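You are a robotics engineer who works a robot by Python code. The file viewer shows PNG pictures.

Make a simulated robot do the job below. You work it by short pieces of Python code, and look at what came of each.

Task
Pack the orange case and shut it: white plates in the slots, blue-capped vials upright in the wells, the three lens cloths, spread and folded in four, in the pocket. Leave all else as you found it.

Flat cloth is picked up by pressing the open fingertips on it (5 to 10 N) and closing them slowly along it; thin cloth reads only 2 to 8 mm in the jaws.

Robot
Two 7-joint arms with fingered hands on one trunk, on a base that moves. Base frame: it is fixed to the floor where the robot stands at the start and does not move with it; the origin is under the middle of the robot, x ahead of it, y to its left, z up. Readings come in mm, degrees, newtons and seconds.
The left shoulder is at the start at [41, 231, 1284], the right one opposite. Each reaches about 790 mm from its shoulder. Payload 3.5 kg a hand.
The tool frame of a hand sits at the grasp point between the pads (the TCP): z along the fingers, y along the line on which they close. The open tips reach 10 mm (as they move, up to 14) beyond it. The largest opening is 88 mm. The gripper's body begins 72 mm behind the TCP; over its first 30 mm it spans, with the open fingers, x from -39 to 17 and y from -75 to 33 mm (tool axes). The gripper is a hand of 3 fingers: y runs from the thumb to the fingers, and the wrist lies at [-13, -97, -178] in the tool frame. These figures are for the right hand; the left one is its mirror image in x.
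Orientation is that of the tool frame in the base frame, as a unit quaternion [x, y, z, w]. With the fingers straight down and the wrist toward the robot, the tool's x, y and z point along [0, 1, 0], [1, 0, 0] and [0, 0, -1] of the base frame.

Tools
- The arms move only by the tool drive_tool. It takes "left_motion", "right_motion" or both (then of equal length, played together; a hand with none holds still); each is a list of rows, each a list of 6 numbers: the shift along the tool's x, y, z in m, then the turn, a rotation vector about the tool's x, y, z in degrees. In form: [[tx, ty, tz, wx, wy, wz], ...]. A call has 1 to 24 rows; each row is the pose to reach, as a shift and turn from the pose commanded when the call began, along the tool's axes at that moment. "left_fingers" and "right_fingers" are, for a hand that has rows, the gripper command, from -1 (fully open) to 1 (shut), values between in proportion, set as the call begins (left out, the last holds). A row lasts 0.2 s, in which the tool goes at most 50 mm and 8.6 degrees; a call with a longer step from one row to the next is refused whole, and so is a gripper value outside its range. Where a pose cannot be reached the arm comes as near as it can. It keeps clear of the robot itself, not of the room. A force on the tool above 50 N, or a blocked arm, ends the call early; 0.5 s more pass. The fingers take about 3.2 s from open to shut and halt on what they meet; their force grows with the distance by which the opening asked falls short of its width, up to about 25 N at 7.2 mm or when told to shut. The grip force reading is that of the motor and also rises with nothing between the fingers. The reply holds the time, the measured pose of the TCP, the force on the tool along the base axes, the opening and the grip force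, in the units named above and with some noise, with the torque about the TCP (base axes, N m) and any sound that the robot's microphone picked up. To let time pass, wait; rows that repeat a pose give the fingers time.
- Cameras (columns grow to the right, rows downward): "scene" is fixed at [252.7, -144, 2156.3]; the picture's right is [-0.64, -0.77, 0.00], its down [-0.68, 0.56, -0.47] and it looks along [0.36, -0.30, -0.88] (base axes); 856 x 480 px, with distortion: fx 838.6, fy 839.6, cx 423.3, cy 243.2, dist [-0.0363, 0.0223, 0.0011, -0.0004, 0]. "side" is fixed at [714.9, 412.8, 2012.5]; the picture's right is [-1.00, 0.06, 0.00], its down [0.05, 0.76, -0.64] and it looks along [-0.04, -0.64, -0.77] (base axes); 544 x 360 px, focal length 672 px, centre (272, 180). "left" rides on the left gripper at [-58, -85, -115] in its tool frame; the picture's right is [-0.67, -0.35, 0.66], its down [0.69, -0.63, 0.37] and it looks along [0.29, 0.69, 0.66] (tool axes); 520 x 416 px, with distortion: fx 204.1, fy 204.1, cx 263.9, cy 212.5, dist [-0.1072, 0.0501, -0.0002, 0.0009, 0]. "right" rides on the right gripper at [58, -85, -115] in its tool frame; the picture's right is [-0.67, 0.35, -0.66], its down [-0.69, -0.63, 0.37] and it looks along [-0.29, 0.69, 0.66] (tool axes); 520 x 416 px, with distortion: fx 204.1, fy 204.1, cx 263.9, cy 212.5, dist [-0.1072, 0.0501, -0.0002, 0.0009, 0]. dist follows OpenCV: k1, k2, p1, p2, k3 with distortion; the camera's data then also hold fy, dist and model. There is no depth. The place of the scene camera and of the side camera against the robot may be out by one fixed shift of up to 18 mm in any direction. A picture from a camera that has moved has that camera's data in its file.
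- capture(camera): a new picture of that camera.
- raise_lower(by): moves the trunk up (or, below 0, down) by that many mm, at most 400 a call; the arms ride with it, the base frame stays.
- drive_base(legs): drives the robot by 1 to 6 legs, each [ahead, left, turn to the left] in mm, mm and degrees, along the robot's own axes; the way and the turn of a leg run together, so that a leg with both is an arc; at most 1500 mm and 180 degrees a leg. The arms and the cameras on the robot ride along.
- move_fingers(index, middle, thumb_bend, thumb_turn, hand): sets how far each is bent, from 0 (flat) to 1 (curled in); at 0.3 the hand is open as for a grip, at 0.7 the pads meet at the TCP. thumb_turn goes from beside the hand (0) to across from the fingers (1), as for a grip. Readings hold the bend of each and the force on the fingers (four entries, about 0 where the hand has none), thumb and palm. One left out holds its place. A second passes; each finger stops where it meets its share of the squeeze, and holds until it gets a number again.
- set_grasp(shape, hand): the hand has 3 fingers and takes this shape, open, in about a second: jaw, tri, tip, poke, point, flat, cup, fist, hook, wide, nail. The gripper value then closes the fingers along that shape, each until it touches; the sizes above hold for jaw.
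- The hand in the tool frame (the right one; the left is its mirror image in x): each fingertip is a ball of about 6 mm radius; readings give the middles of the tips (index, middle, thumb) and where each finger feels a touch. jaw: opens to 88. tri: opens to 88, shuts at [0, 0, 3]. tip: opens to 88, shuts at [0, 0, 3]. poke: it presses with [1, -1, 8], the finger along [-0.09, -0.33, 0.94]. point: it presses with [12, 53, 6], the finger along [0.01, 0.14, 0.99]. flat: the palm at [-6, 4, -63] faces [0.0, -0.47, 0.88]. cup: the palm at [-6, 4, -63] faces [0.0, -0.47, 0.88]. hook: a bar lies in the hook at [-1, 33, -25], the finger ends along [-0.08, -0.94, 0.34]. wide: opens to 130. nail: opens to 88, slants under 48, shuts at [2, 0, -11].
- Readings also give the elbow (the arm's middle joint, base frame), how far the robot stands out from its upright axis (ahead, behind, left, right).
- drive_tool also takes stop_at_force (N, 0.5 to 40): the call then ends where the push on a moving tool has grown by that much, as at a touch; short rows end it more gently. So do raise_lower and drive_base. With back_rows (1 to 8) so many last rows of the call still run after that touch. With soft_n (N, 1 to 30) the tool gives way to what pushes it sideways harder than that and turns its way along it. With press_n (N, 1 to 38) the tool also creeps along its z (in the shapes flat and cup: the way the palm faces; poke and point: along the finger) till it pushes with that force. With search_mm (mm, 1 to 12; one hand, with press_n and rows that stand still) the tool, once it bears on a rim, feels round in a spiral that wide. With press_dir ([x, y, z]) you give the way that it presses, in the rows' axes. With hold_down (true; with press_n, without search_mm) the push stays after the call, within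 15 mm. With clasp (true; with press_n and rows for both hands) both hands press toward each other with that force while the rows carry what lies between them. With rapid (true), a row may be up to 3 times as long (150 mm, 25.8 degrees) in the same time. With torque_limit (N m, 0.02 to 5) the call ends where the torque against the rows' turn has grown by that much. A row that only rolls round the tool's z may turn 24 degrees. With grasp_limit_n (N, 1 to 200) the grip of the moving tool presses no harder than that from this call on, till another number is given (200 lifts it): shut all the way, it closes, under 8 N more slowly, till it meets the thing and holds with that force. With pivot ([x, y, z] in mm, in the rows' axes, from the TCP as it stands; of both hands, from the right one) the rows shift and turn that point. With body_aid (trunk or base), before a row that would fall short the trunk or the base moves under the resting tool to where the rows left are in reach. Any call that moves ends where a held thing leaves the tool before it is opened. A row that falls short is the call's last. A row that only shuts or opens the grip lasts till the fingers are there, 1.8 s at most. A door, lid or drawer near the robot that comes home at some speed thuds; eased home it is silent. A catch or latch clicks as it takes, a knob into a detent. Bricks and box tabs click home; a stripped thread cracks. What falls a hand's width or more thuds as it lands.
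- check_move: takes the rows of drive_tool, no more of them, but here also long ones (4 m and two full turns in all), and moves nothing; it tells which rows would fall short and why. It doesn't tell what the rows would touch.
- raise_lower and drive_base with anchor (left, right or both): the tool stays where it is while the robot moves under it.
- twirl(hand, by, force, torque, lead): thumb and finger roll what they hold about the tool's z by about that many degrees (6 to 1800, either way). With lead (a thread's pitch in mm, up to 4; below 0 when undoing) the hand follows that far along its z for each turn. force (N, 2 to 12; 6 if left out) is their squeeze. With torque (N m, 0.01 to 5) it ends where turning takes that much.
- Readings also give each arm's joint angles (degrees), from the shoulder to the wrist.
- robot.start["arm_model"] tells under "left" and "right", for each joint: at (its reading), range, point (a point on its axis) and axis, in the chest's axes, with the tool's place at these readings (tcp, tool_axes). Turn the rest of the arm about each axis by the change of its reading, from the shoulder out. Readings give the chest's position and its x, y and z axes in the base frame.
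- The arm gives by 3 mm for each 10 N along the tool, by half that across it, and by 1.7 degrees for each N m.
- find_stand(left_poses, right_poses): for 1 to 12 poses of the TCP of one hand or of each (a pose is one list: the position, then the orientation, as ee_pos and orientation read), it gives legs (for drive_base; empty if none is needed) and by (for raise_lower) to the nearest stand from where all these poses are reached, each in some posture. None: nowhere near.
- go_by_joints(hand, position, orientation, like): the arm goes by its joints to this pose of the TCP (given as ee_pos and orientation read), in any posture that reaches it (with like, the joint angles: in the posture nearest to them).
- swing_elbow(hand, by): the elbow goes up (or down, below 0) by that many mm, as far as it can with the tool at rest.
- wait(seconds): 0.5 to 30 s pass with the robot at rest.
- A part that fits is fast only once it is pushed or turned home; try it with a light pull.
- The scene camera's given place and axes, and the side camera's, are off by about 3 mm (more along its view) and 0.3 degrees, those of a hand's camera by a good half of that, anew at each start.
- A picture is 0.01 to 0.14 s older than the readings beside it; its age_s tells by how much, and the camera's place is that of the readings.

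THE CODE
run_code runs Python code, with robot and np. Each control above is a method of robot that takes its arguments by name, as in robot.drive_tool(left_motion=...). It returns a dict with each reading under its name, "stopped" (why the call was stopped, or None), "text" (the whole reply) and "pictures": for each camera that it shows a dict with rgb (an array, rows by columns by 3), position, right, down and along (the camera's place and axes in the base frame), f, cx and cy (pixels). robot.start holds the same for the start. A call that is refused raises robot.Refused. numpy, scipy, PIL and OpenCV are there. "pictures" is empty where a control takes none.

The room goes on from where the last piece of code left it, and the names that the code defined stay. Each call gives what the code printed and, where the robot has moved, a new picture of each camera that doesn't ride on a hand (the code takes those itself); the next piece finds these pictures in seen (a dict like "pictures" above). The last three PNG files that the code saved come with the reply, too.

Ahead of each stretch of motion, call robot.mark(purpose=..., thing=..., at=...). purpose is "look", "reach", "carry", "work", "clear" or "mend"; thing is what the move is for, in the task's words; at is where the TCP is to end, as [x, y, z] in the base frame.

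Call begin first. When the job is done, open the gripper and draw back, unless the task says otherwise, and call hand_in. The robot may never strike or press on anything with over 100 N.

Request:
begin()

```text
The code runs in /workdir/runs/start0.
time: 0.0
left_ee_pos: [466.2, -63.4, 1196.8]
left_orientation: [0.707, 0.707, -0.001, -0.001]
left_wrist_force: [0.0, 0.0, 0.0]
left_moment: [0.0, 0.0, 0.0]
left_finger_gap: 87.6
left_grip_force: 0.1
left_shape: jaw
left_bend: [0.3, 0.3, 0.3, 0.97]
left_finger forces: [0.0, 0.0, 0.0, 0.0, 0.0, 0.0]
left_fingertips: [[-5.6, 48.6, 2.1], [8.6, 49.9, 2.4], [-0.2, -50.1, 1.2]]
left_joint angles: [122.7, 30.6, -93.5, 94.8, 108.6, -85.8, 117.7]
left_elbow: [300.0, 224.0, 1439.0]
right_ee_pos: [364.6, -425.9, 1196.0]
right_orientation: [0.707, 0.707, 0.001, -0.002]
right_wrist_force: [0.0, 0.0, 0.0]
right_moment: [0.0, 0.0, 0.0]
right_finger_gap: 87.6
right_grip_force: 0.1
right_shape: jaw
right_bend: [0.3, 0.3, 0.3, 0.97]
right_finger forces: [0.0, 0.0, 0.1, 0.0, 0.1, 0.0]
right_fingertips: [[4.9, 48.7, 2.5], [-9.8, 49.9, 2.5], [0.4, -50.6, 0.8]]
right_joint angles: [34.7, 134.9, -37.9, 124.1, -76.5, 41.2, -172.1]
right_elbow: [-10.0, -468.0, 1452.0]
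trunk travel left (down, up): [-331.0, 123.0]
robot x, y, heading: [-2.1, -0.3, -0.3]
stands out: [530.0, 230.0, 300.0, 540.0]
chest position: [-15.2, -2.1, 1256.0]
chest axes: [[0.999, 0.0001, -0.0437], [0.0, 1.0, 0.0017], [0.0437, -0.0017, 0.999]]
at 0 s; pictures: scene, side
```

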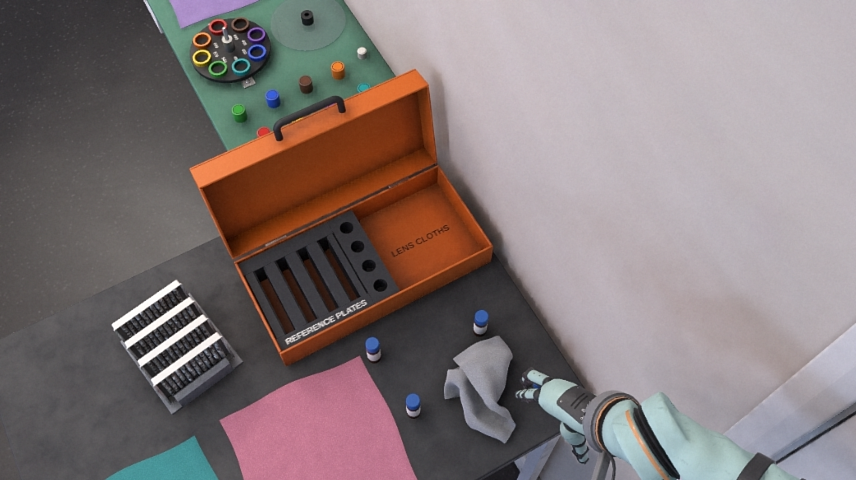

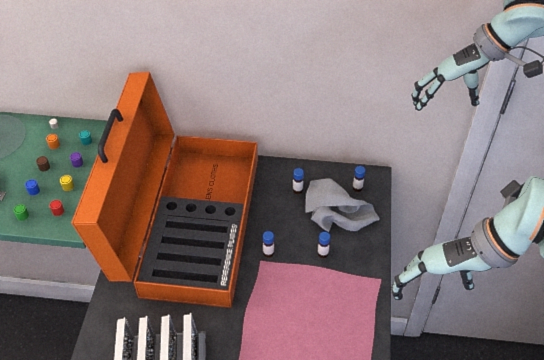

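```python
from PIL import Image
import cv2, json
print(robot.start.keys())
print({k:(v if k!='pictures' else None) for k,v in robot.start.items() if k not in('text',)})
for c in ['scene','side','left','right']:
    r=robot.capture(camera=c)
    p=r['pictures'][c]
    print(c,{k:v for k,v in p.items() if k!='rgb'})
    im=Image.fromarray(p['rgb'])
    im.save(f'{c}0.png')
    globals()['P_'+c]=p
Image.fromarray(P_scene['rgb']).resize((1712,960),Image.LANCZOS).save('a.png')
Image.fromarray(P_left['rgb']).resize((1040,832),Image.LANCZOS).save('b.png')
Image.fromarray(P_right['rgb']).resize((1040,832),Image.LANCZOS).save('c.png')
```

```text
dict_keys(['stopped', 'text', 'time', 'left_ee_pos', 'left_orientation', 'left_wrist_force', 'left_moment', 'left_finger_gap', 'left_grip_force', 'left_shape', 'left_bend', 'left_finger forces', 'left_fingertips', 'left_joint angles', 'left_elbow', 'right_ee_pos', 'right_orientation', 'right_wrist_force', 'right_moment', 'right_finger_gap', 'right_grip_force', 'right_shape', 'right_bend', 'right_finger forces', 'right_fingertips', 'right_joint angles', 'right_elbow', 'trunk travel left (down, up)', 'robot x, y, heading', 'stands out', 'chest position', 'chest axes', 'pictures', 'arm_model'])
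{'stopped': None, 'time': 0.0, 'left_ee_pos': [466.2, -63.4, 1196.8], 'left_orientation': [0.707, 0.707, -0.001, -0.001], 'left_wrist_force': [0.0, 0.0, 0.0], 'left_moment': [0.0, 0.0, 0.0], 'left_finger_gap': 87.6, 'left_grip_force': 0.1, 'left_shape': 'jaw', 'left_bend': [0.3, 0.3, 0.3, 0.97], 'left_finger forces': [0.0, 0.0, 0.0, 0.0, 0.0, 0.0], 'left_fingertips': [[-5.6, 48.6, 2.1], [8.6, 49.9, 2.4], [-0.2, -50.1, 1.2]], 'left_joint angles': [122.7, 30.6, -93.5, 94.8, 108.6, -85.8, 117.7], 'left_elbow': [300.0, 224.0, 1439.0], 'right_ee_pos': [364.6, -425.9, 1196.0], 'right_orientation': [0.707, 0.707, 0.001, -0.002], 'right_wrist_force': [0.0, 0.0, 0.0], 'right_moment': [0.0, 0.0, 0.0], 'right_finger_gap': 87.6, 'right_grip_force': 0.1, 'right_shape': 'jaw', 'right_bend': [0.3, 0.3, 0.3, 0.97], 'right_finger forces': [0.0, 0.0, 0.1, 0.0, 0.1, 0.0], 'right_fingertips': [[4.9, 48.7, 2.5], [-9.8, 49.9, 2.5], [0.4, -50.6, 0.8]], 'right_joint angles': [34.7, 134.9, -37.9, 124.1, -76.5, 41.2, -172.1], 'right_elbow': [-10.0, -468.0, 1452.0], 'trunk travel left (down, up)': [-331.0, 123.0], 'robot x, y, heading': [-2.1, -0.3, -0.3], 'stands out': [530.0, 230.0, 300.0, 540.0], 'chest position': [-15.2, -2.1, 1256.0], 'chest axes': [[0.999, 0.0001, -0.0437], [0.0, 1.0, 0.0017], [0.0437, -0.0017, 0.999]], 'pictures': None, 'arm_model': {'left': {'at': [122.72, 30.59, -93.5, 94.8, 108.64, -85.82, 117.7], 'range': [[-66.0, 170.0], [-23.0, 147.0], [-147.0, 147.0], [2.0, 144.0], [-164.0, 164.0], [-164.0, 164.0], [-172.0, 172.0]], 'point': [[37.9, 175.1, 0.8], [54.6, 233.5, 30.1], [128.4, 239.5, 81.8], [307.3, 226.2, 196.1], [345.9, 138.7, 188.2], [376.8, -46.3, 137.3], [411.8, -46.4, 94.9]], 'axis': [[0.0004, -0.9558, -0.2939], [-0.5419, -0.2473, 0.8033], [-0.8175, -0.067, -0.5721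], [0.5289, 0.3059, -0.7916], [-0.1588, 0.952, 0.2617], [-0.9099, 0.4019, -0.1031], [-0.6363, 0.0019, 0.7715]], 'slides': [False, False, False, False, False, False, False], 'tcp': [481.4, -59.4, -36.1], 'tool_axes': [[-0.0004, 1.0, -0.0028], [0.999, 0.0005, 0.0439], [0.0439, -0.0027, -0.999]]}, 'right': {'at': [34.68, 134.89, -37.89, 124.08, -76.46, 41.2, -172.13], 'range': [[-66.0, 170.0], [-23.0, 147.0], [-147.0, 147.0], [2.0, 144.0], [-164.0, 164.0], [-164.0, 164.0], [-172.0, 172.0]], 'point': [[37.8, -170.9, 1.4], [49.2, -237.3, 4.9], [25.2, -303.4, 61.6], [-3.1, -465.5, 196.5], [92.2, -470.5, 187.4], [275.4, -434.6, 133.2], [310.4, -434.6, 90.8]], 'axis': [[-0.0006, -0.9549, 0.2971], [-0.8215, -0.169, -0.5446], [-0.2656, -0.7318, 0.6276], [0.1063, 0.6248, 0.7735], [0.9425, 0.1847, -0.2787], [0.2261, 0.8577, -0.4618], [0.6358, 0.0, -0.7719]], 'slides': [False, False, False, False, False, False, False], 'tcp': [379.9, -422.0, -40.2], 'tool_axes': [[-0.0005, 1.0, -0.0004], [0.9991, 0.0005, 0.0433], [0.0433, -0.0004, -0.9991]]}}}
scene {'position': array([ 252.7, -144. , 2156.3]), 'right': array([-0.6373, -0.7706,  0.    ]), 'down': array([-0.6817,  0.5638, -0.4663]), 'along': array([ 0.3594, -0.2972, -0.8846]), 'f': 838.6, 'cx': 423.3, 'cy': 243.2, 'fy': 839.6, 'dist': array([-0.0363,  0.0223,  0.0011, -0.0004,  0.    ]), 'model': 'radial', 'age_s': 0.063}
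side {'position': array([ 714.9,  412.8, 2012.5]), 'right': array([-0.9983,  0.0589,  0.    ]), 'down': array([ 0.0451,  0.7637, -0.644 ]), 'along': array([-0.0379, -0.6429, -0.765 ]), 'f': 671.8, 'cx': 272.0, 'cy': 180.0, 'age_s': 0.079}
left {'position': array([ 379.6, -121.2, 1311.5]), 'right': array([-0.3498, -0.6694, -0.6554]), 'down': array([-0.6303,  0.6858, -0.364 ]), 'along': array([ 0.6931,  0.2858, -0.6618]), 'f': 204.1, 'cx': 263.9, 'cy': 212.5, 'fy': 204.1, 'dist': array([-0.1072,  0.0501, -0.0002,  0.0009,  0.    ]), 'model': 'radial', 'age_s': 0.042}
right {'position': array([ 279.2, -369.2, 1312.8]), 'right': array([ 0.3502, -0.6721,  0.6525]), 'down': array([-0.6304, -0.6843, -0.3665]), 'along': array([ 0.6928, -0.283 , -0.6633]), 'f': 204.1, 'cx': 263.9, 'cy': 212.5, 'fy': 204.1, 'dist': array([-0.1072,  0.0501, -0.0002,  0.0009,  0.    ]), 'model': 'radial', 'age_s': 0.045}
at 0 s; pictures: a.png, b.png, c.png
```

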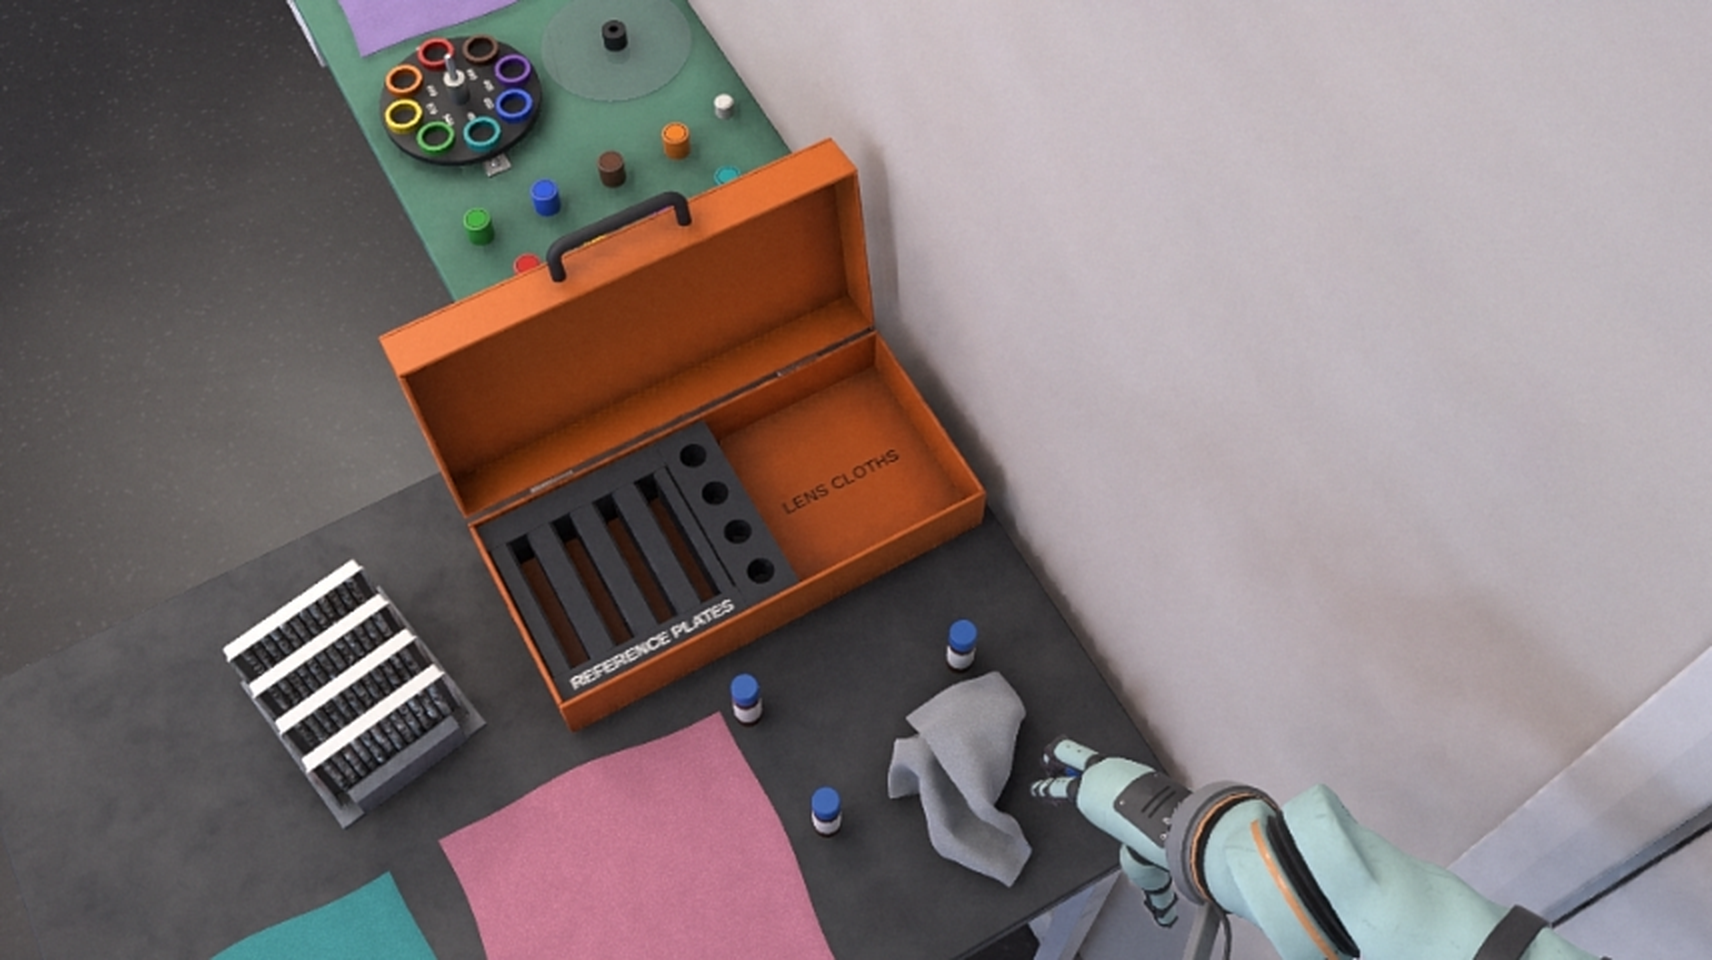

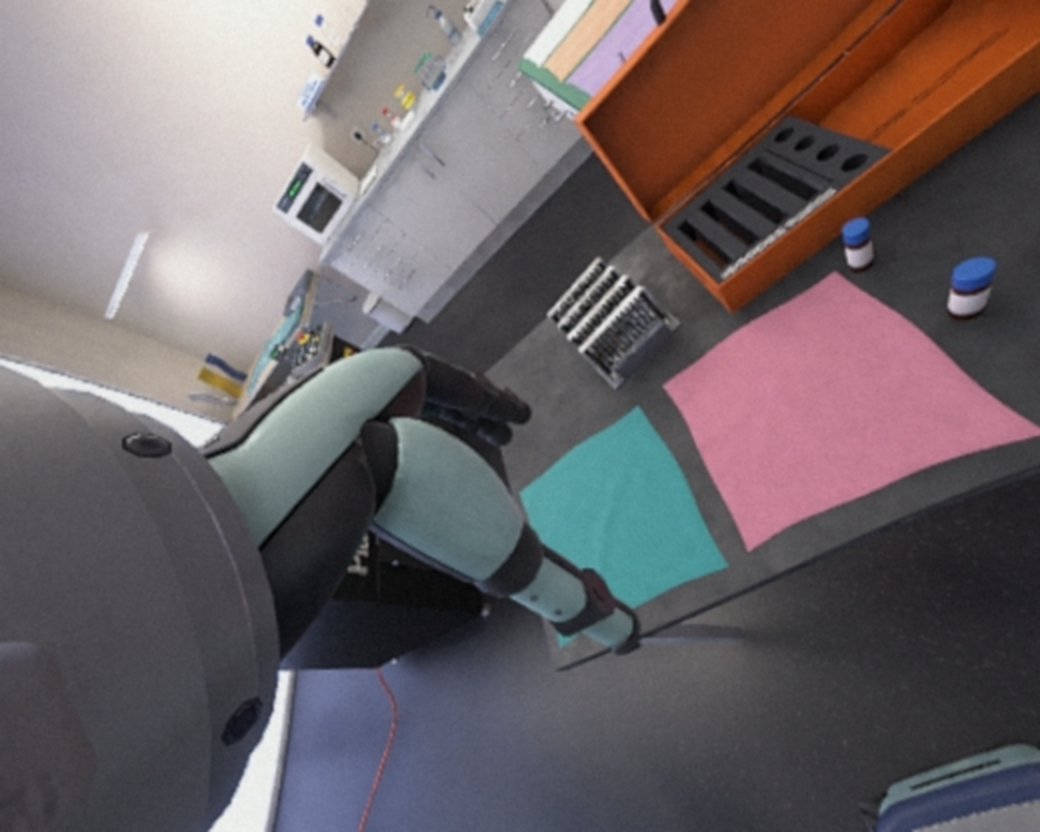

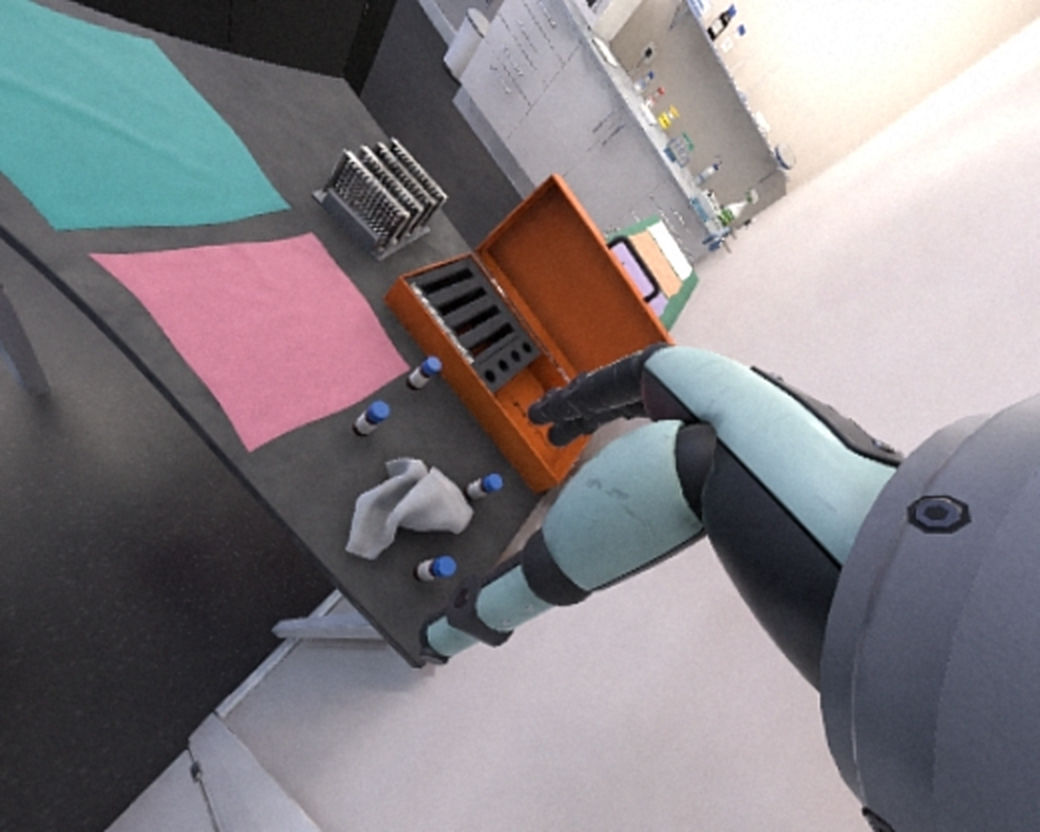

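```python
def crop(p,box,s=4,name='a.png',grid=None):
    rgb=p['rgb'] if isinstance(p,dict) else p
    x0,y0,x1,y1=box
    im=Image.fromarray(rgb[y0:y1,x0:x1]).resize(((x1-x0)*s,(y1-y0)*s),Image.BICUBIC)
    if grid:
        from PIL import ImageDraw
        d=ImageDraw.Draw(im)
        for x in range((x0//grid+1)*grid,x1,grid):
            X=(x-x0+0.5)*s
            d.line([(X,0),(X,8)],fill=(255,255,0)); d.text((X+2,8),str(x),fill=(255,255,0))
            for y in range((y0//grid+1)*grid,y1,grid):
                Y=(y-y0+0.5)*s
                d.line([(X-2,Y),(X+2,Y)],fill=(0,255,0)); d.line([(X,Y-2),(X,Y+2)],fill=(0,255,0))
        for y in range((y0//grid+1)*grid,y1,grid):
            Y=(y-y0+0.5)*s
            d.line([(0,Y),(8,Y)],fill=(255,255,0)); d.text((10,Y-5),str(y),fill=(255,255,0))
    if name: im.save(name)
    return im
def Kd(p):
    K=np.array([[p['f'],0,p['cx']],[0,p.get('fy',p['f']),p['cy']],[0,0,1.]])
    return K,np.array(p.get('dist',np.zeros(5)),float)
def ray(p,u,v):
    K,d=Kd(p)
    x,y=cv2.undistortPointsIter(np.array([[[u,v]]],float),K,d,None,None,(3,100,1e-9))[0,0]
    r=np.array(p['along'])+x*np.array(p['right'])+y*np.array(p['down'])
    return np.array(p['position'],float),r/np.linalg.norm(r)
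def onz(p,u,v,z):
    o,r=ray(p,u,v); return o+r*(z-o[2])/r[2]
def proj(p,X):
    K,d=Kd(p); X=np.atleast_2d(np.array(X,float))-p['position']
    R=np.array([p['right'],p['down'],p['along']])
    C=X@R.T
    uv,_=cv2.projectPoints(C,np.zeros(3),np.zeros(3),K,d)
    return uv[:,0,:].squeeze()
def tri(*obs):
    A=np.zeros((3,3));b=np.zeros(3);rs=[]
    for p,u,v in obs:
        o,r=ray(p,u,v);M=np.eye(3)-np.outer(r,r);A+=M;b+=M@o;rs.append((o,M))
    X=np.linalg.solve(A,b)
    return X.round(1),[round(float(np.linalg.norm(M@(X-o))),1) for o,M in rs]
crop(P_scene,(95,260,265,430),7,'a.png',20)
crop(P_scene,(220,150,510,380),5,'b.png',20)
crop(P_side,(60,60,410,360),4,'c.png',20)
```

```text
at 0 s; pictures: a.png, b.png, c.png
```

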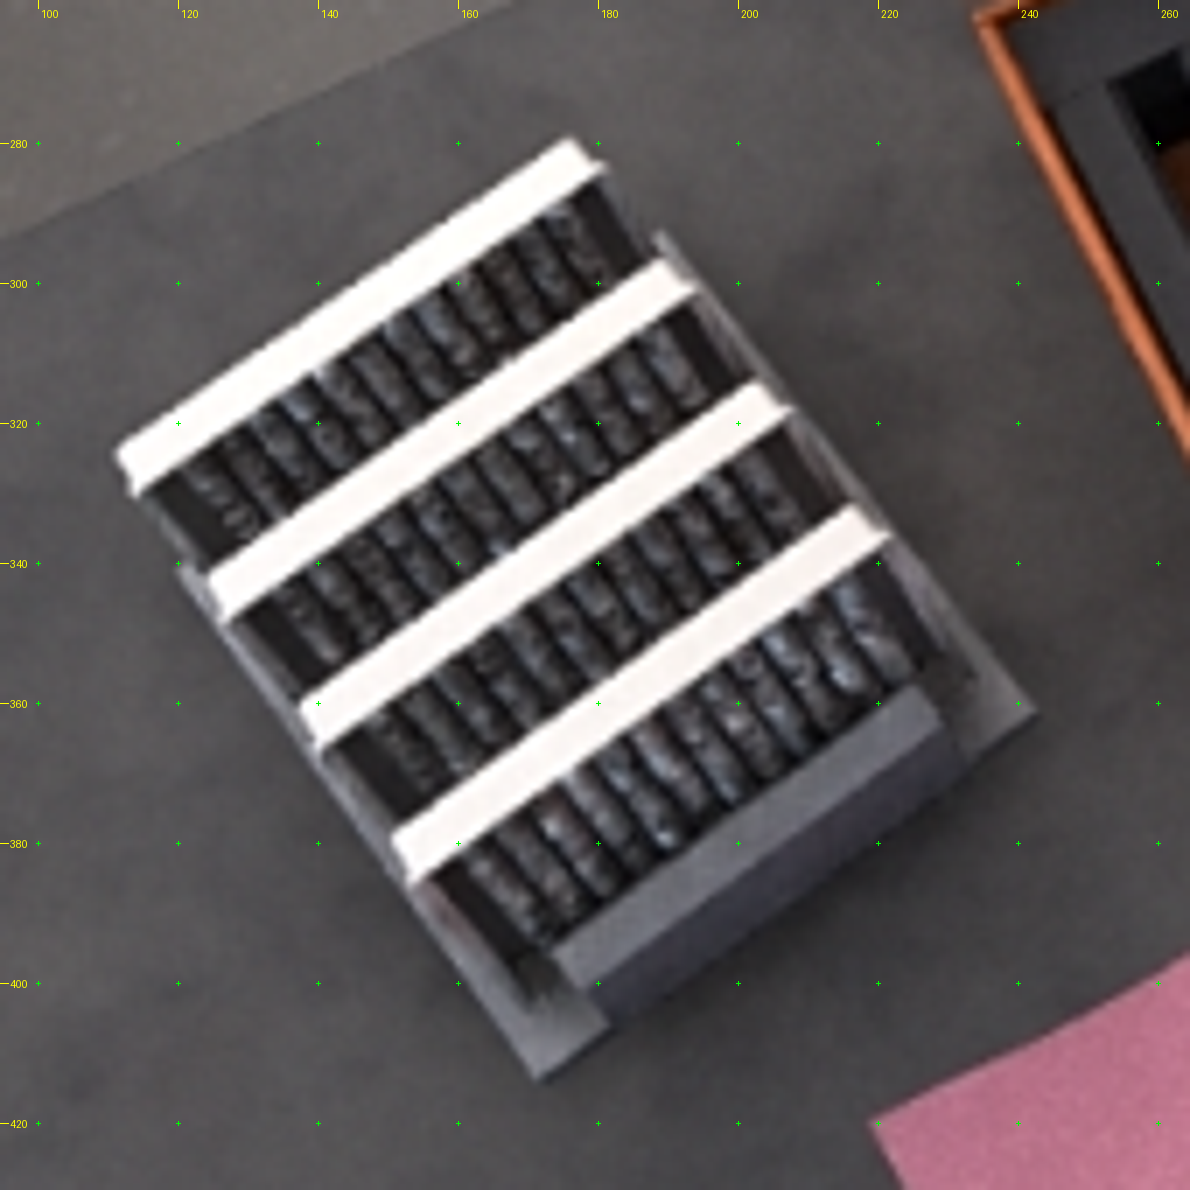

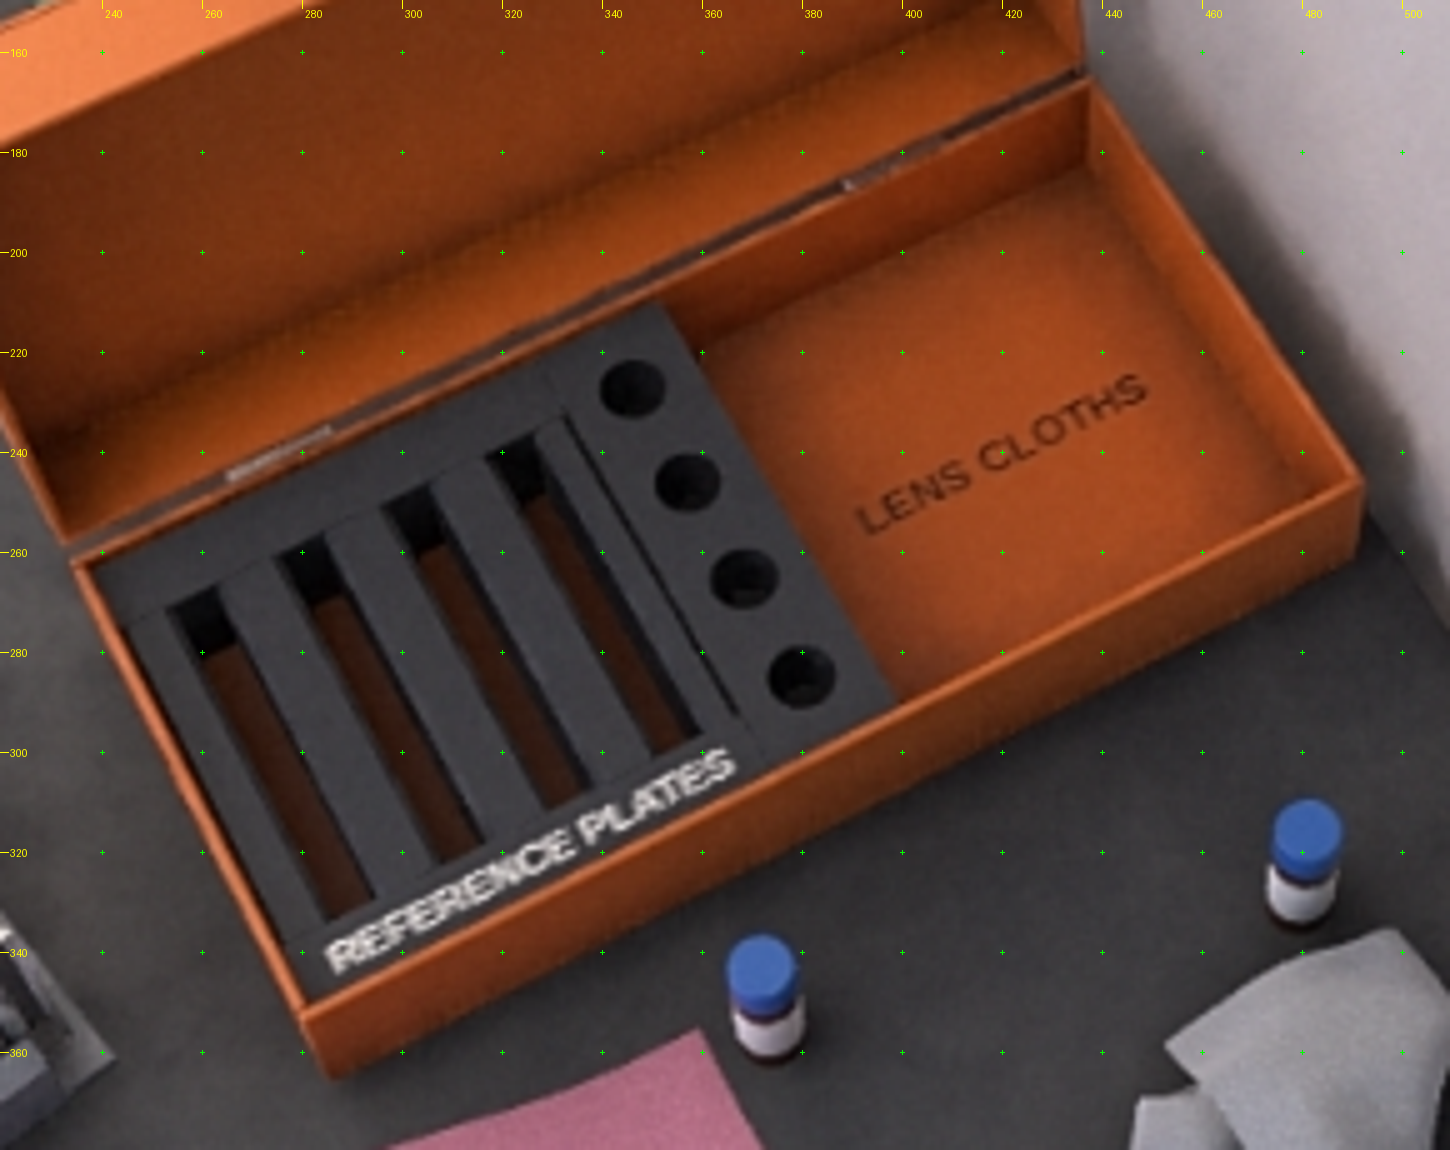

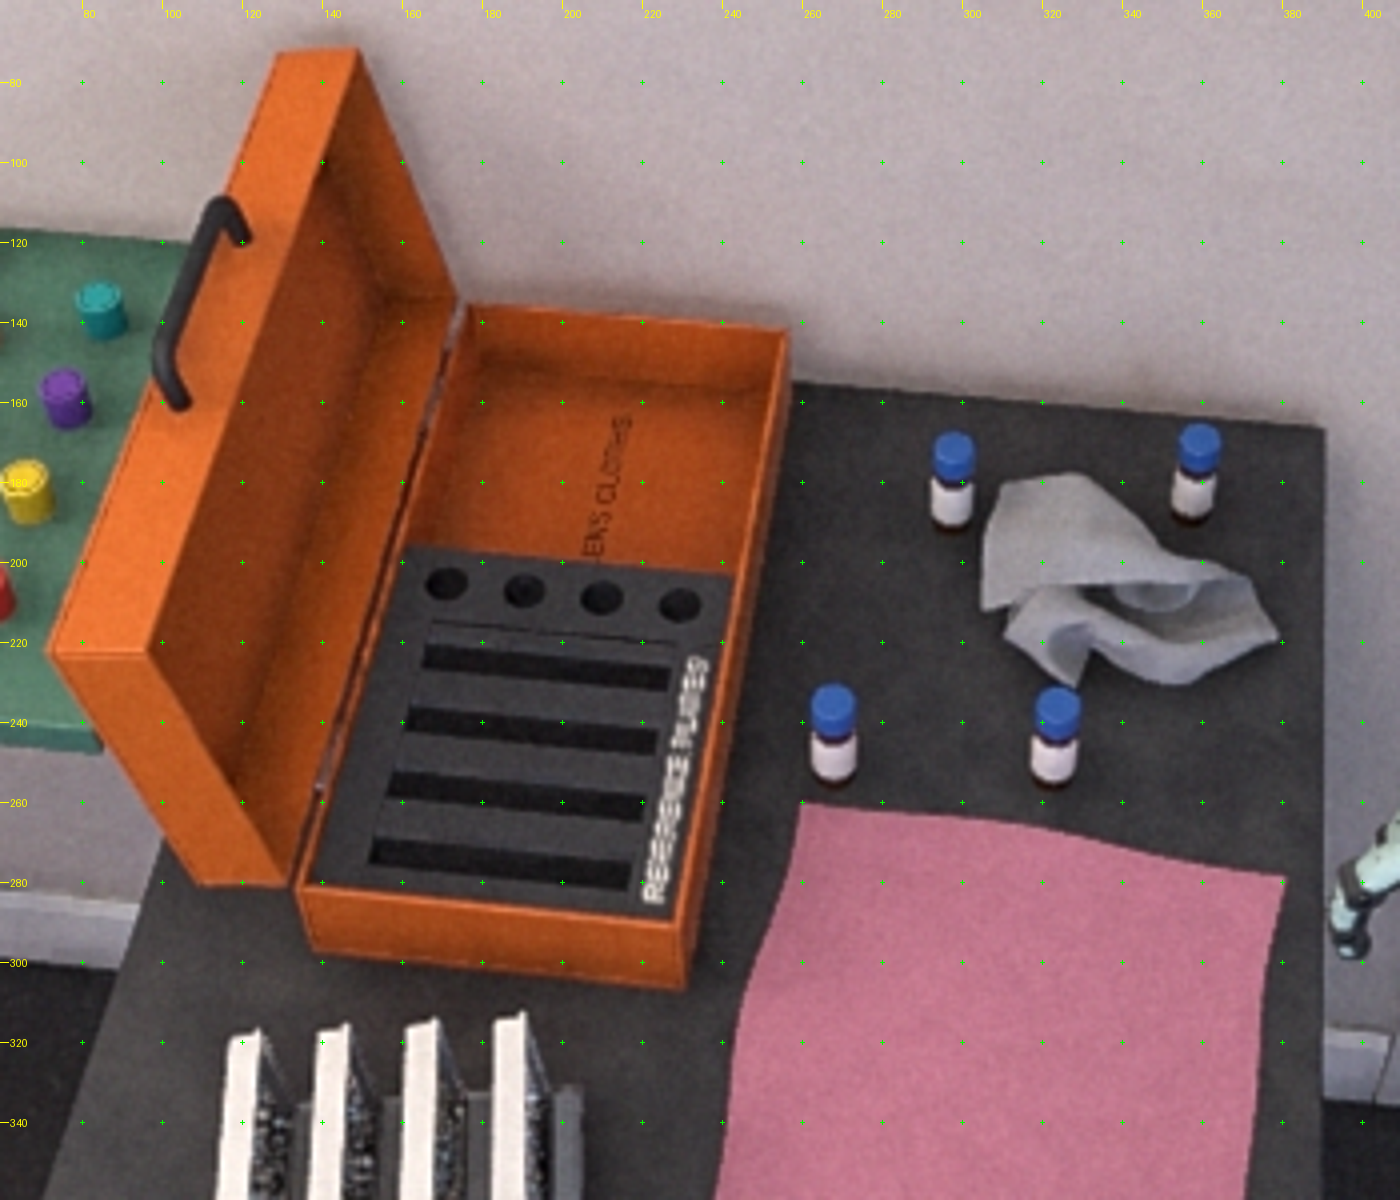

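```python
crop(P_left,(250,40,520,300),5,'a.png',20)
crop(P_right,(20,50,340,345),4,'b.png',20)
crop(P_right,(145,60,245,160),10,'c.png',10)
```

```text
at 0 s; pictures: a.png, b.png, c.png
```

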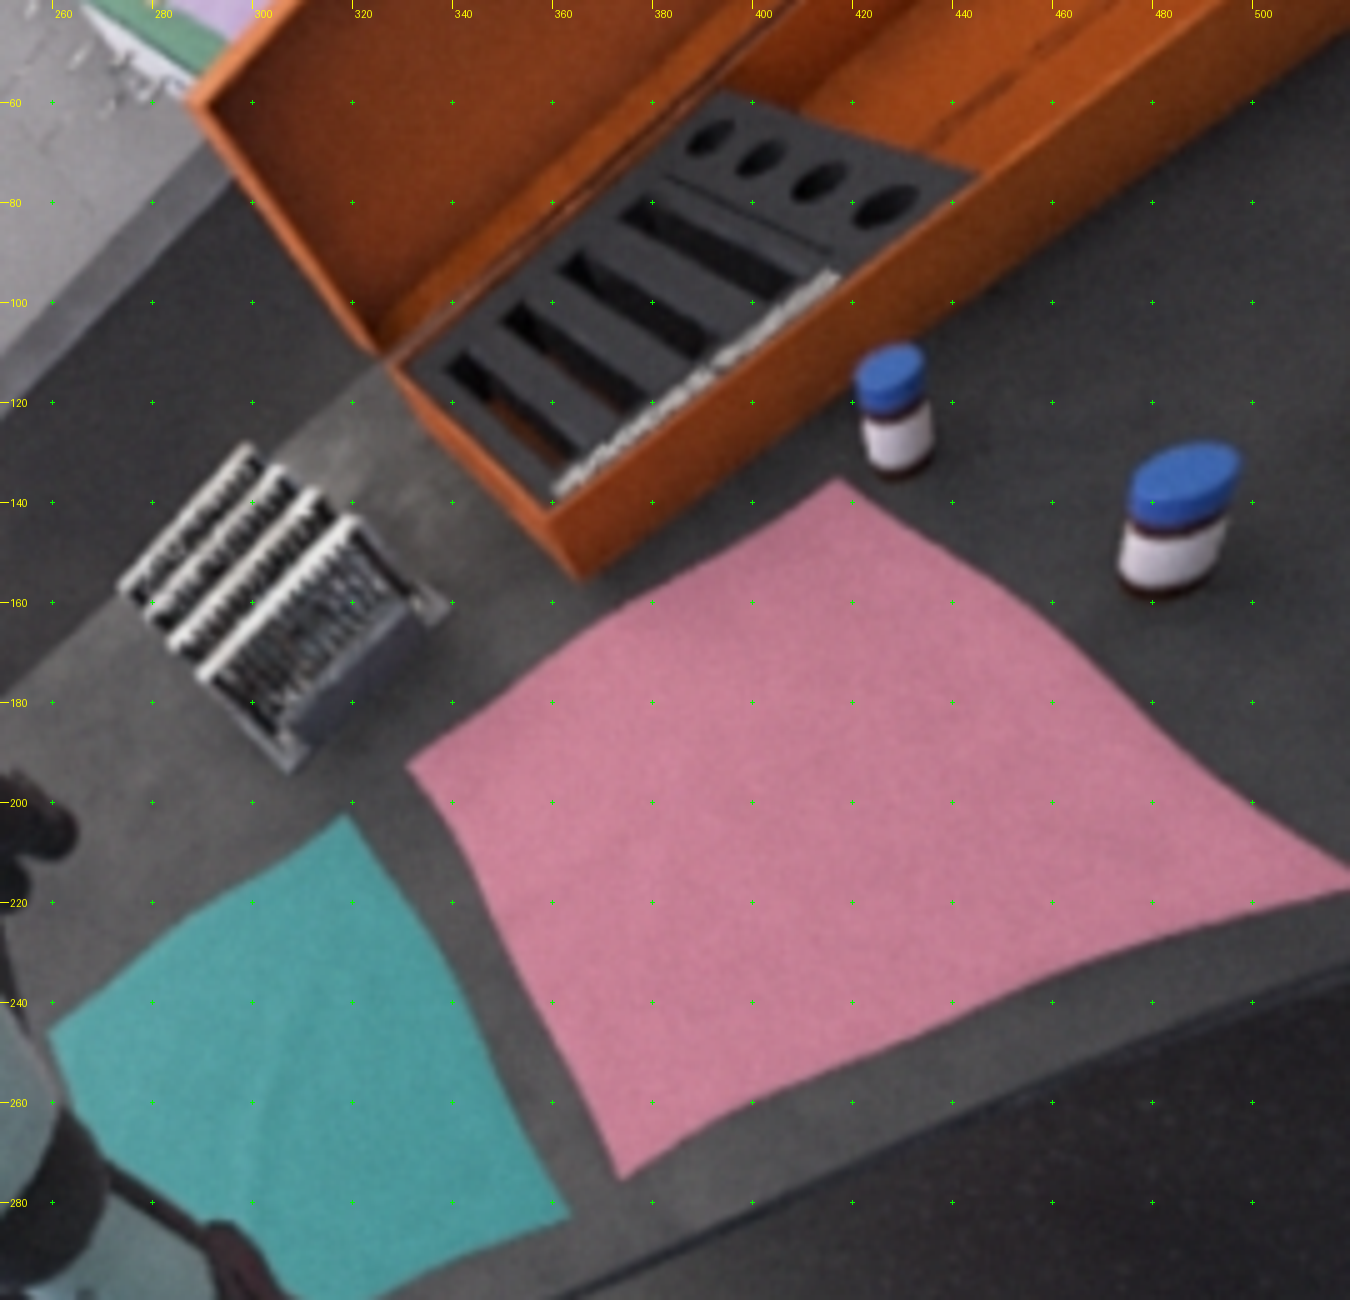

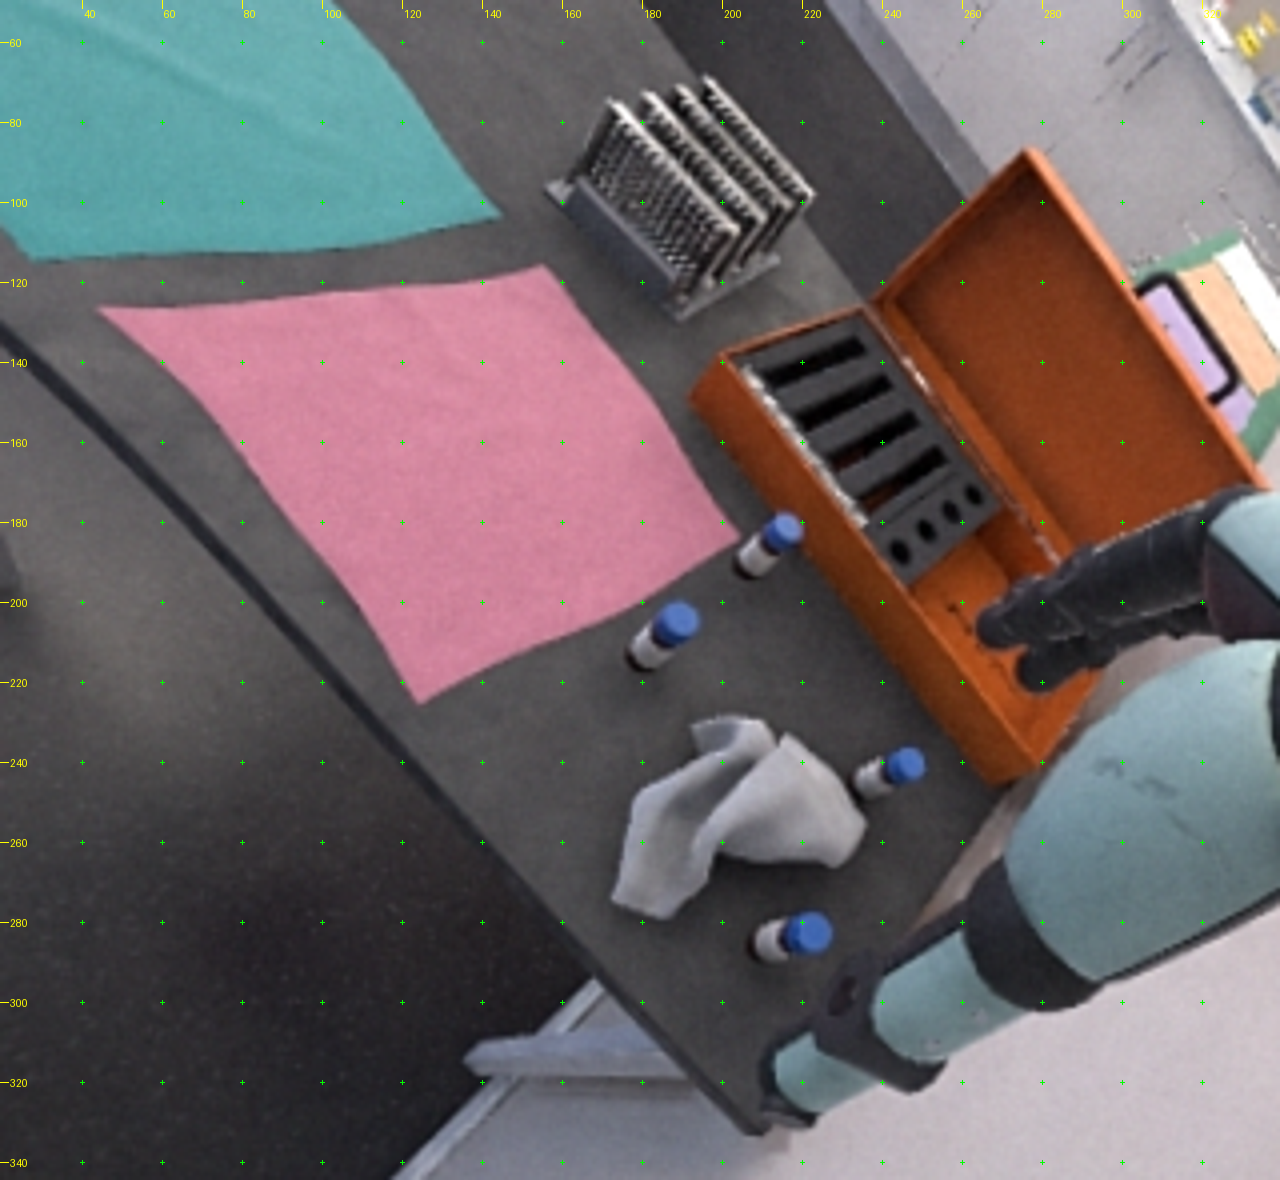

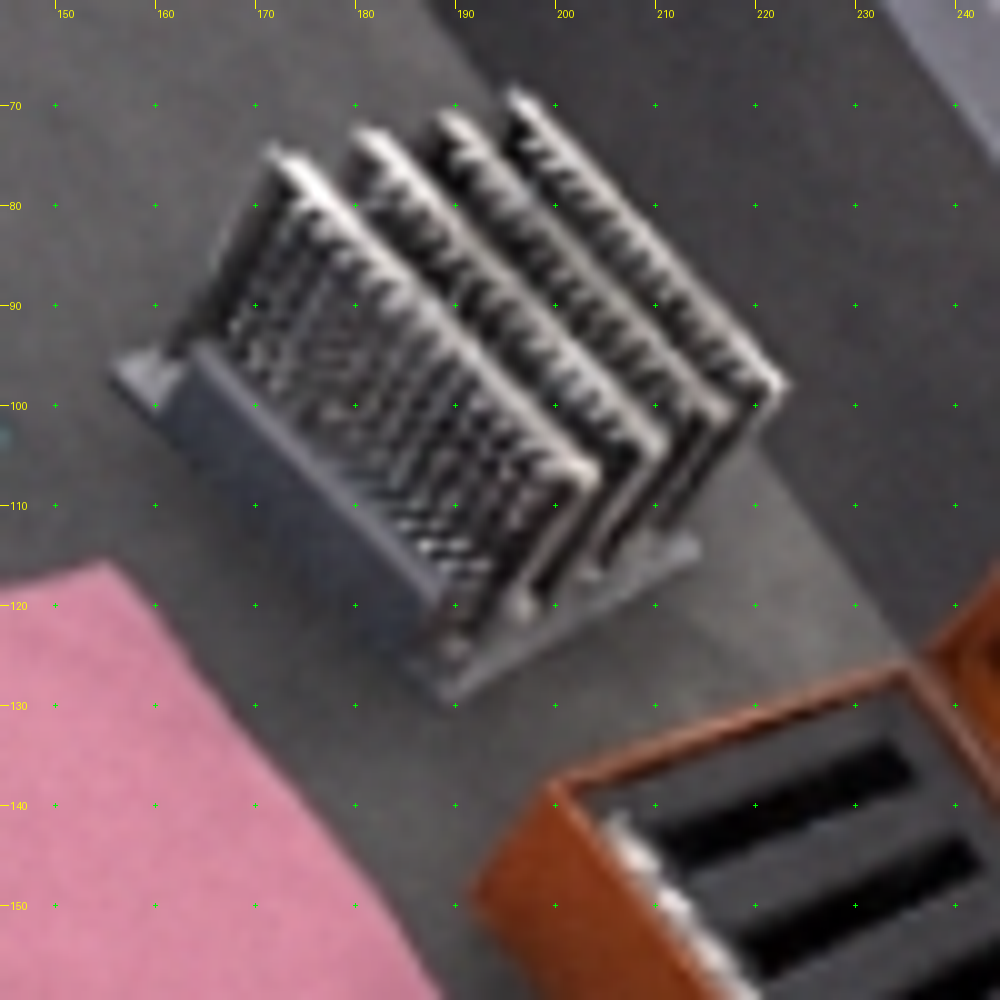

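```python
from scipy.optimize import least_squares
from scipy.spatial.transform import Rotation as Rot
S,D,L,R='scene','side','left','right'
obs={
'pinkFR':{S:(359.5,355.2),D:(259.5,260.3),L:(417,135),R:(204.3,183.8)},
'pinkFL':{S:(219,419.3),L:(330.7,192.5),R:(155,115.5)},
'pinkNR':{D:(380.5,278.5),R:(124,225.5)},
'pinkNL':{L:(373.7,275.5),R:(43.5,126.3)},
'tealFR':{S:(194,435.5),L:(318.7,202),R:(144.5,103.3)},
'tealNR':{L:(363.7,283),R:(27,114.3)},
'caseFLt':{S:(280.3,352.5),D:(230,290),L:(359.5,144),R:(199.7,138.3)},
'caseFLb':{S:(285.7,365.5),D:(231,306.5),L:(366,156),R:(191.5,149)},
'caseBLt':{S:(233.8,262),D:(133.5,280.5),L:(326.7,113),R:(235.5,126)},
'caseFRt':{S:(492.3,246),D:(256.8,141.3)},
'caseBRt':{S:(437.5,165.3),D:(176,135.3)},
'w1':{S:(380,284.8),D:(229.3,210.5),L:(426.6,80.8),R:(244.3,187.3)},
'w2':{S:(368.4,265.2),D:(209.8,208.7),L:(413.3,75.8),R:(251,181.7)},
'w3':{S:(357,246),D:(190.4,207),L:(401.8,71.2),R:(257,177.2)},
'w4':{S:(346,227.2),D:(171,205.3),L:(391.5,67),R:(262.8,173)},
'v1':{S:(371.8,343.5),D:(267.7,234.8),L:(427.5,113),R:(216,181.5)},
'v2':{S:(413,400.5),D:(323.7,235.5),L:(486.8,133.7),R:(189.3,204.3)},
'v3':{S:(481,316),D:(298,171.5),R:(246.7,240.3)},
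'v4':{D:(359.5,169.5),R:(222.3,282.3)},
'lidL':{S:(200,188),D:(96.3,222),L:(287,60),R:(276.5,86.3)},
'lidR':{S:(428.5,85.5),D:(148.5,71.3)},
'lidLb':{S:(189.5,168.3),D:(71,222)},
'lidRb':{S:(415.5,69),D:(128.5,72.5)},
'rackFR':{S:(242.7,361),L:(340,161),R:(189.5,129.5)},
'rackFL':{S:(171.5,413.7),L:(307.3,194.5),R:(155.3,96.7)},
'p1R':{S:(221.7,336),D:(190.8,312.3),L:(321,144),R:(203.5,107.7)},
'p4R':{S:(181,283),D:(124.3,316.3),R:(222,98.5)},
}
P0={S:P_scene,D:P_side,L:P_left,R:P_right}
def adj(p,d):
    q=dict(p);Rm=Rot.from_rotvec(np.radians(d[3:6]))
    q['position']=np.array(p['position'])+d[:3]
    for k in('right','down','along'): q[k]=Rm.apply(p[k])
    return q
names=list(obs)
X0=np.array([tri(*[(P0[c],*uv) for c,uv in obs[n].items()])[0] for n in names])
def cams(x):
    sh=x[:3];o={}
    for i,c in enumerate([S,D,L,R]):
        d=x[3+6*i:9+6*i].copy()
        if c in(S,D): d[:3]+=sh
        o[c]=adj(P0[c],d)
    return o
flat=['pinkFR','pinkFL','pinkNR','pinkNL','tealFR','tealNR']
def res(x):
    C=cams(x);X=x[28:].reshape(-1,3);r=[]
    for i,n in enumerate(names):
        for c,uv in obs[n].items(): r+=list((proj(C[c],X[i])-uv)/0.5)
        if n in flat: r.append((X[i][2]-x[27])/1.0)
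    r+=list(x[:3]/10)
    for i,c in enumerate([S,D,L,R]):
        s=1 if i<2 else 0.6
        r+=list(x[3+6*i:6+6*i]/(2.5*s))+list(x[6+6*i:9+6*i]/(0.25*s))
    return np.array(r)
sol=least_squares(res,np.r_[np.zeros(27),900,X0.ravel()],loss='soft_l1')
x=sol.x;print(x[:3].round(1));print(x[3:27].reshape(4,6).round(2),x[27])
C=cams(x);XX=dict(zip(names,x[28:].reshape(-1,3)))
for n in names: print(n,XX[n].round(1),[np.round(proj(C[c],XX[n])-uv,1).tolist() for c,uv in obs[n].items()])
ADJ={S:x[3:9]+np.r_[x[:3],0,0,0],D:x[9:15]+np.r_[x[:3],0,0,0]}
```

```text
[-0.9 -0.1 -2.4]
[[-0.47  1.03  1.2   0.16  0.14  0.39]
 [ 0.41 -1.03 -1.41  0.1  -0.03  0.07]
 [-0.59  0.7   0.36  0.06 -0.02 -0.07]
 [ 0.62 -0.69 -0.3  -0.29 -0.03 -0.03]] 820.9836733165845
pinkFR [ 695.8 -365.7  820.8] [[-0.3, 0.0], [0.2, -0.3], [0.0, 0.2], [0.3, 0.2]]
pinkFL [ 751.8 -122.5  821.1] [[-0.1, 0.3], [-0.0, 0.0], [0.7, 0.2]]
pinkNR [ 450.1 -306.9  820.8] [[-0.1, -0.2], [-0.2, -0.1]]
pinkNL [506.4 -62.9 821.2] [[-0.1, 0.2], [0.1, 0.1]]
tealFR [755.2 -77.3 821.1] [[0.1, -0.2], [-0.1, 0.8], [0.1, -0.0]]
tealNR [506.2 -35.8 821. ] [[0.0, 0.2], [0.1, -0.1]]
caseFLt [ 757.9 -261.3  880.1] [[1.3, 0.5], [-0.5, 0.2], [-0.3, -0.9], [-0.1, -0.2]]
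caseFLb [ 758.5 -259.6  821.4] [[0.1, 0.1], [-0.3, -0.3], [-0.2, 0.1], [-0.5, -0.0]]
caseBLt [ 943.8 -292.   880.5] [[0.2, -0.4], [0.2, 0.7], [0.2, -0.2], [-0.1, -0.6]]
caseFRt [ 688.7 -651.3  880.7] [[0.0, 0.1], [-0.1, -0.1]]
caseBRt [ 875.6 -684.4  877.5] [[0.0, 0.1], [-0.1, -0.1]]
w1 [ 755.3 -459.3  873.8] [[0.0, 0.1], [0.0, 0.1], [-0.2, -0.2], [0.1, 0.2]]
w2 [ 796.6 -466.   874.4] [[-0.2, 0.1], [0.0, 0.1], [-0.1, -0.2], [0.1, 0.4]]
w3 [ 838.1 -473.3  874. ] [[-0.1, 0.2], [-0.1, 0.0], [-0.1, -0.2], [0.2, 0.2]]
w4 [ 879.7 -480.9  873.7] [[-0.0, 0.2], [-0.1, -0.1], [-0.1, -0.1], [0.0, 0.2]]
v1 [ 677.3 -383.   885.6] [[0.2, -0.2], [0.2, 0.2], [-0.1, 0.2], [0.2, -0.2]]
v2 [ 562.8 -375.2  885.4] [[-0.2, -0.5], [0.4, -0.0], [0.1, 0.4], [0.2, -0.0]]
v3 [ 602.1 -550.2  885.2] [[0.1, 0.1], [-0.1, -0.0], [0.0, -0.2]]
v4 [ 465.5 -548.7  884.6] [[-0.0, -0.1], [-0.1, 0.0]]
lidL [ 978.9 -298.3 1069.5] [[-0.2, -0.2], [0.0, -0.4], [2.0, 0.2], [-0.9, -0.4]]
lidR [ 912.3 -692.2 1065.7] [[-0.0, -0.4], [0.4, 0.3]]
lidLb [1025.2 -306.1 1061.2] [[-0.0, -0.2], [0.1, 0.1]]
lidRb [ 956.9 -701.  1057.7] [[-0.0, -0.1], [0.1, 0.1]]
rackFR [ 808.5 -207.6  827. ] [[-0.1, -0.0], [0.1, -0.4], [-0.4, 0.1]]
rackFL [809.3 -67.8 820.3] [[0.0, -0.1], [0.0, 0.2], [-0.1, -0.1]]
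p1R [ 828.6 -200.4  911.8] [[-0.2, 0.3], [-0.2, -0.1], [0.2, -1.1], [-0.5, 0.1]]
p4R [ 949.2 -199.3  911. ] [[0.0, 0.2], [-0.1, 0.0], [0.4, 0.0]]
at 0 s; pictures: none, as the robot has not moved
```

```python
from PIL import ImageDraw
ADJ_L=x[15:21];ADJ_R=x[21:27]
def cap(c):
    p=robot.capture(camera=c)['pictures'][c]
    return adj(p,ADJ[c]) if c in ADJ else p
def ortho(p,z,xr,yr,s=1.0,name=None,grid=50,ret=False):
    # picture up = +x, picture left = +y
    xs=np.arange(xr[1],xr[0],-1/s);ys=np.arange(yr[1],yr[0],-1/s)
    Yg,Xg=np.meshgrid(ys,xs)
    Pts=np.stack([Xg,Yg,np.full_like(Xg,z)],-1).reshape(-1,3)-p['position']
    Cc=Pts@np.array([p['right'],p['down'],p['along']]).T
    K,d=Kd(p);zz=np.maximum(Cc[:,2],1e-3);a=Cc[:,0]/zz;b=Cc[:,1]/zz;r2=a*a+b*b
    f=1+d[0]*r2+d[1]*r2**2+d[4]*r2**3
    u=K[0,0]*(a*f+2*d[2]*a*b+d[3]*(r2+2*a*a))+K[0,2];v=K[1,1]*(b*f+d[2]*(r2+2*b*b)+2*d[3]*a*b)+K[1,2]
    u[Cc[:,2]<1]=-10
    out=cv2.remap(np.ascontiguousarray(p['rgb']),np.clip(u,-10,2000).reshape(Xg.shape).astype('f4'),np.clip(v,-10,2000).reshape(Xg.shape).astype('f4'),cv2.INTER_CUBIC)
    if ret: return out
    im=Image.fromarray(out);dr=ImageDraw.Draw(im)
    if grid:
        for X in range(int(np.ceil(xr[0]/grid))*grid,int(xr[1])+1,grid):
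            V=(xr[1]-X)*s;dr.text((2,V-5),str(X),fill=(255,255,0))
            for Y in range(int(np.ceil(yr[0]/grid))*grid,int(yr[1])+1,grid):
                U=(yr[1]-Y)*s;dr.line([(U-3,V),(U+3,V)],fill=(0,255,0));dr.line([(U,V-3),(U,V+3)],fill=(0,255,0))
        for Y in range(int(np.ceil(yr[0]/grid))*grid,int(yr[1])+1,grid):
            dr.text(((yr[1]-Y)*s-10,2),str(Y),fill=(255,255,0))
    if name: im.save(name)
    return im
ortho(C[S],820,(350,1150),(-800,450),1.2,'a.png')
ortho(C[L],820,(350,1150),(-800,450),1.2,'b.png')
ortho(C[R],820,(350,1150),(-800,450),1.2,'c.png')
```

```text
at 0 s; pictures: a.png, b.png, c.png
```

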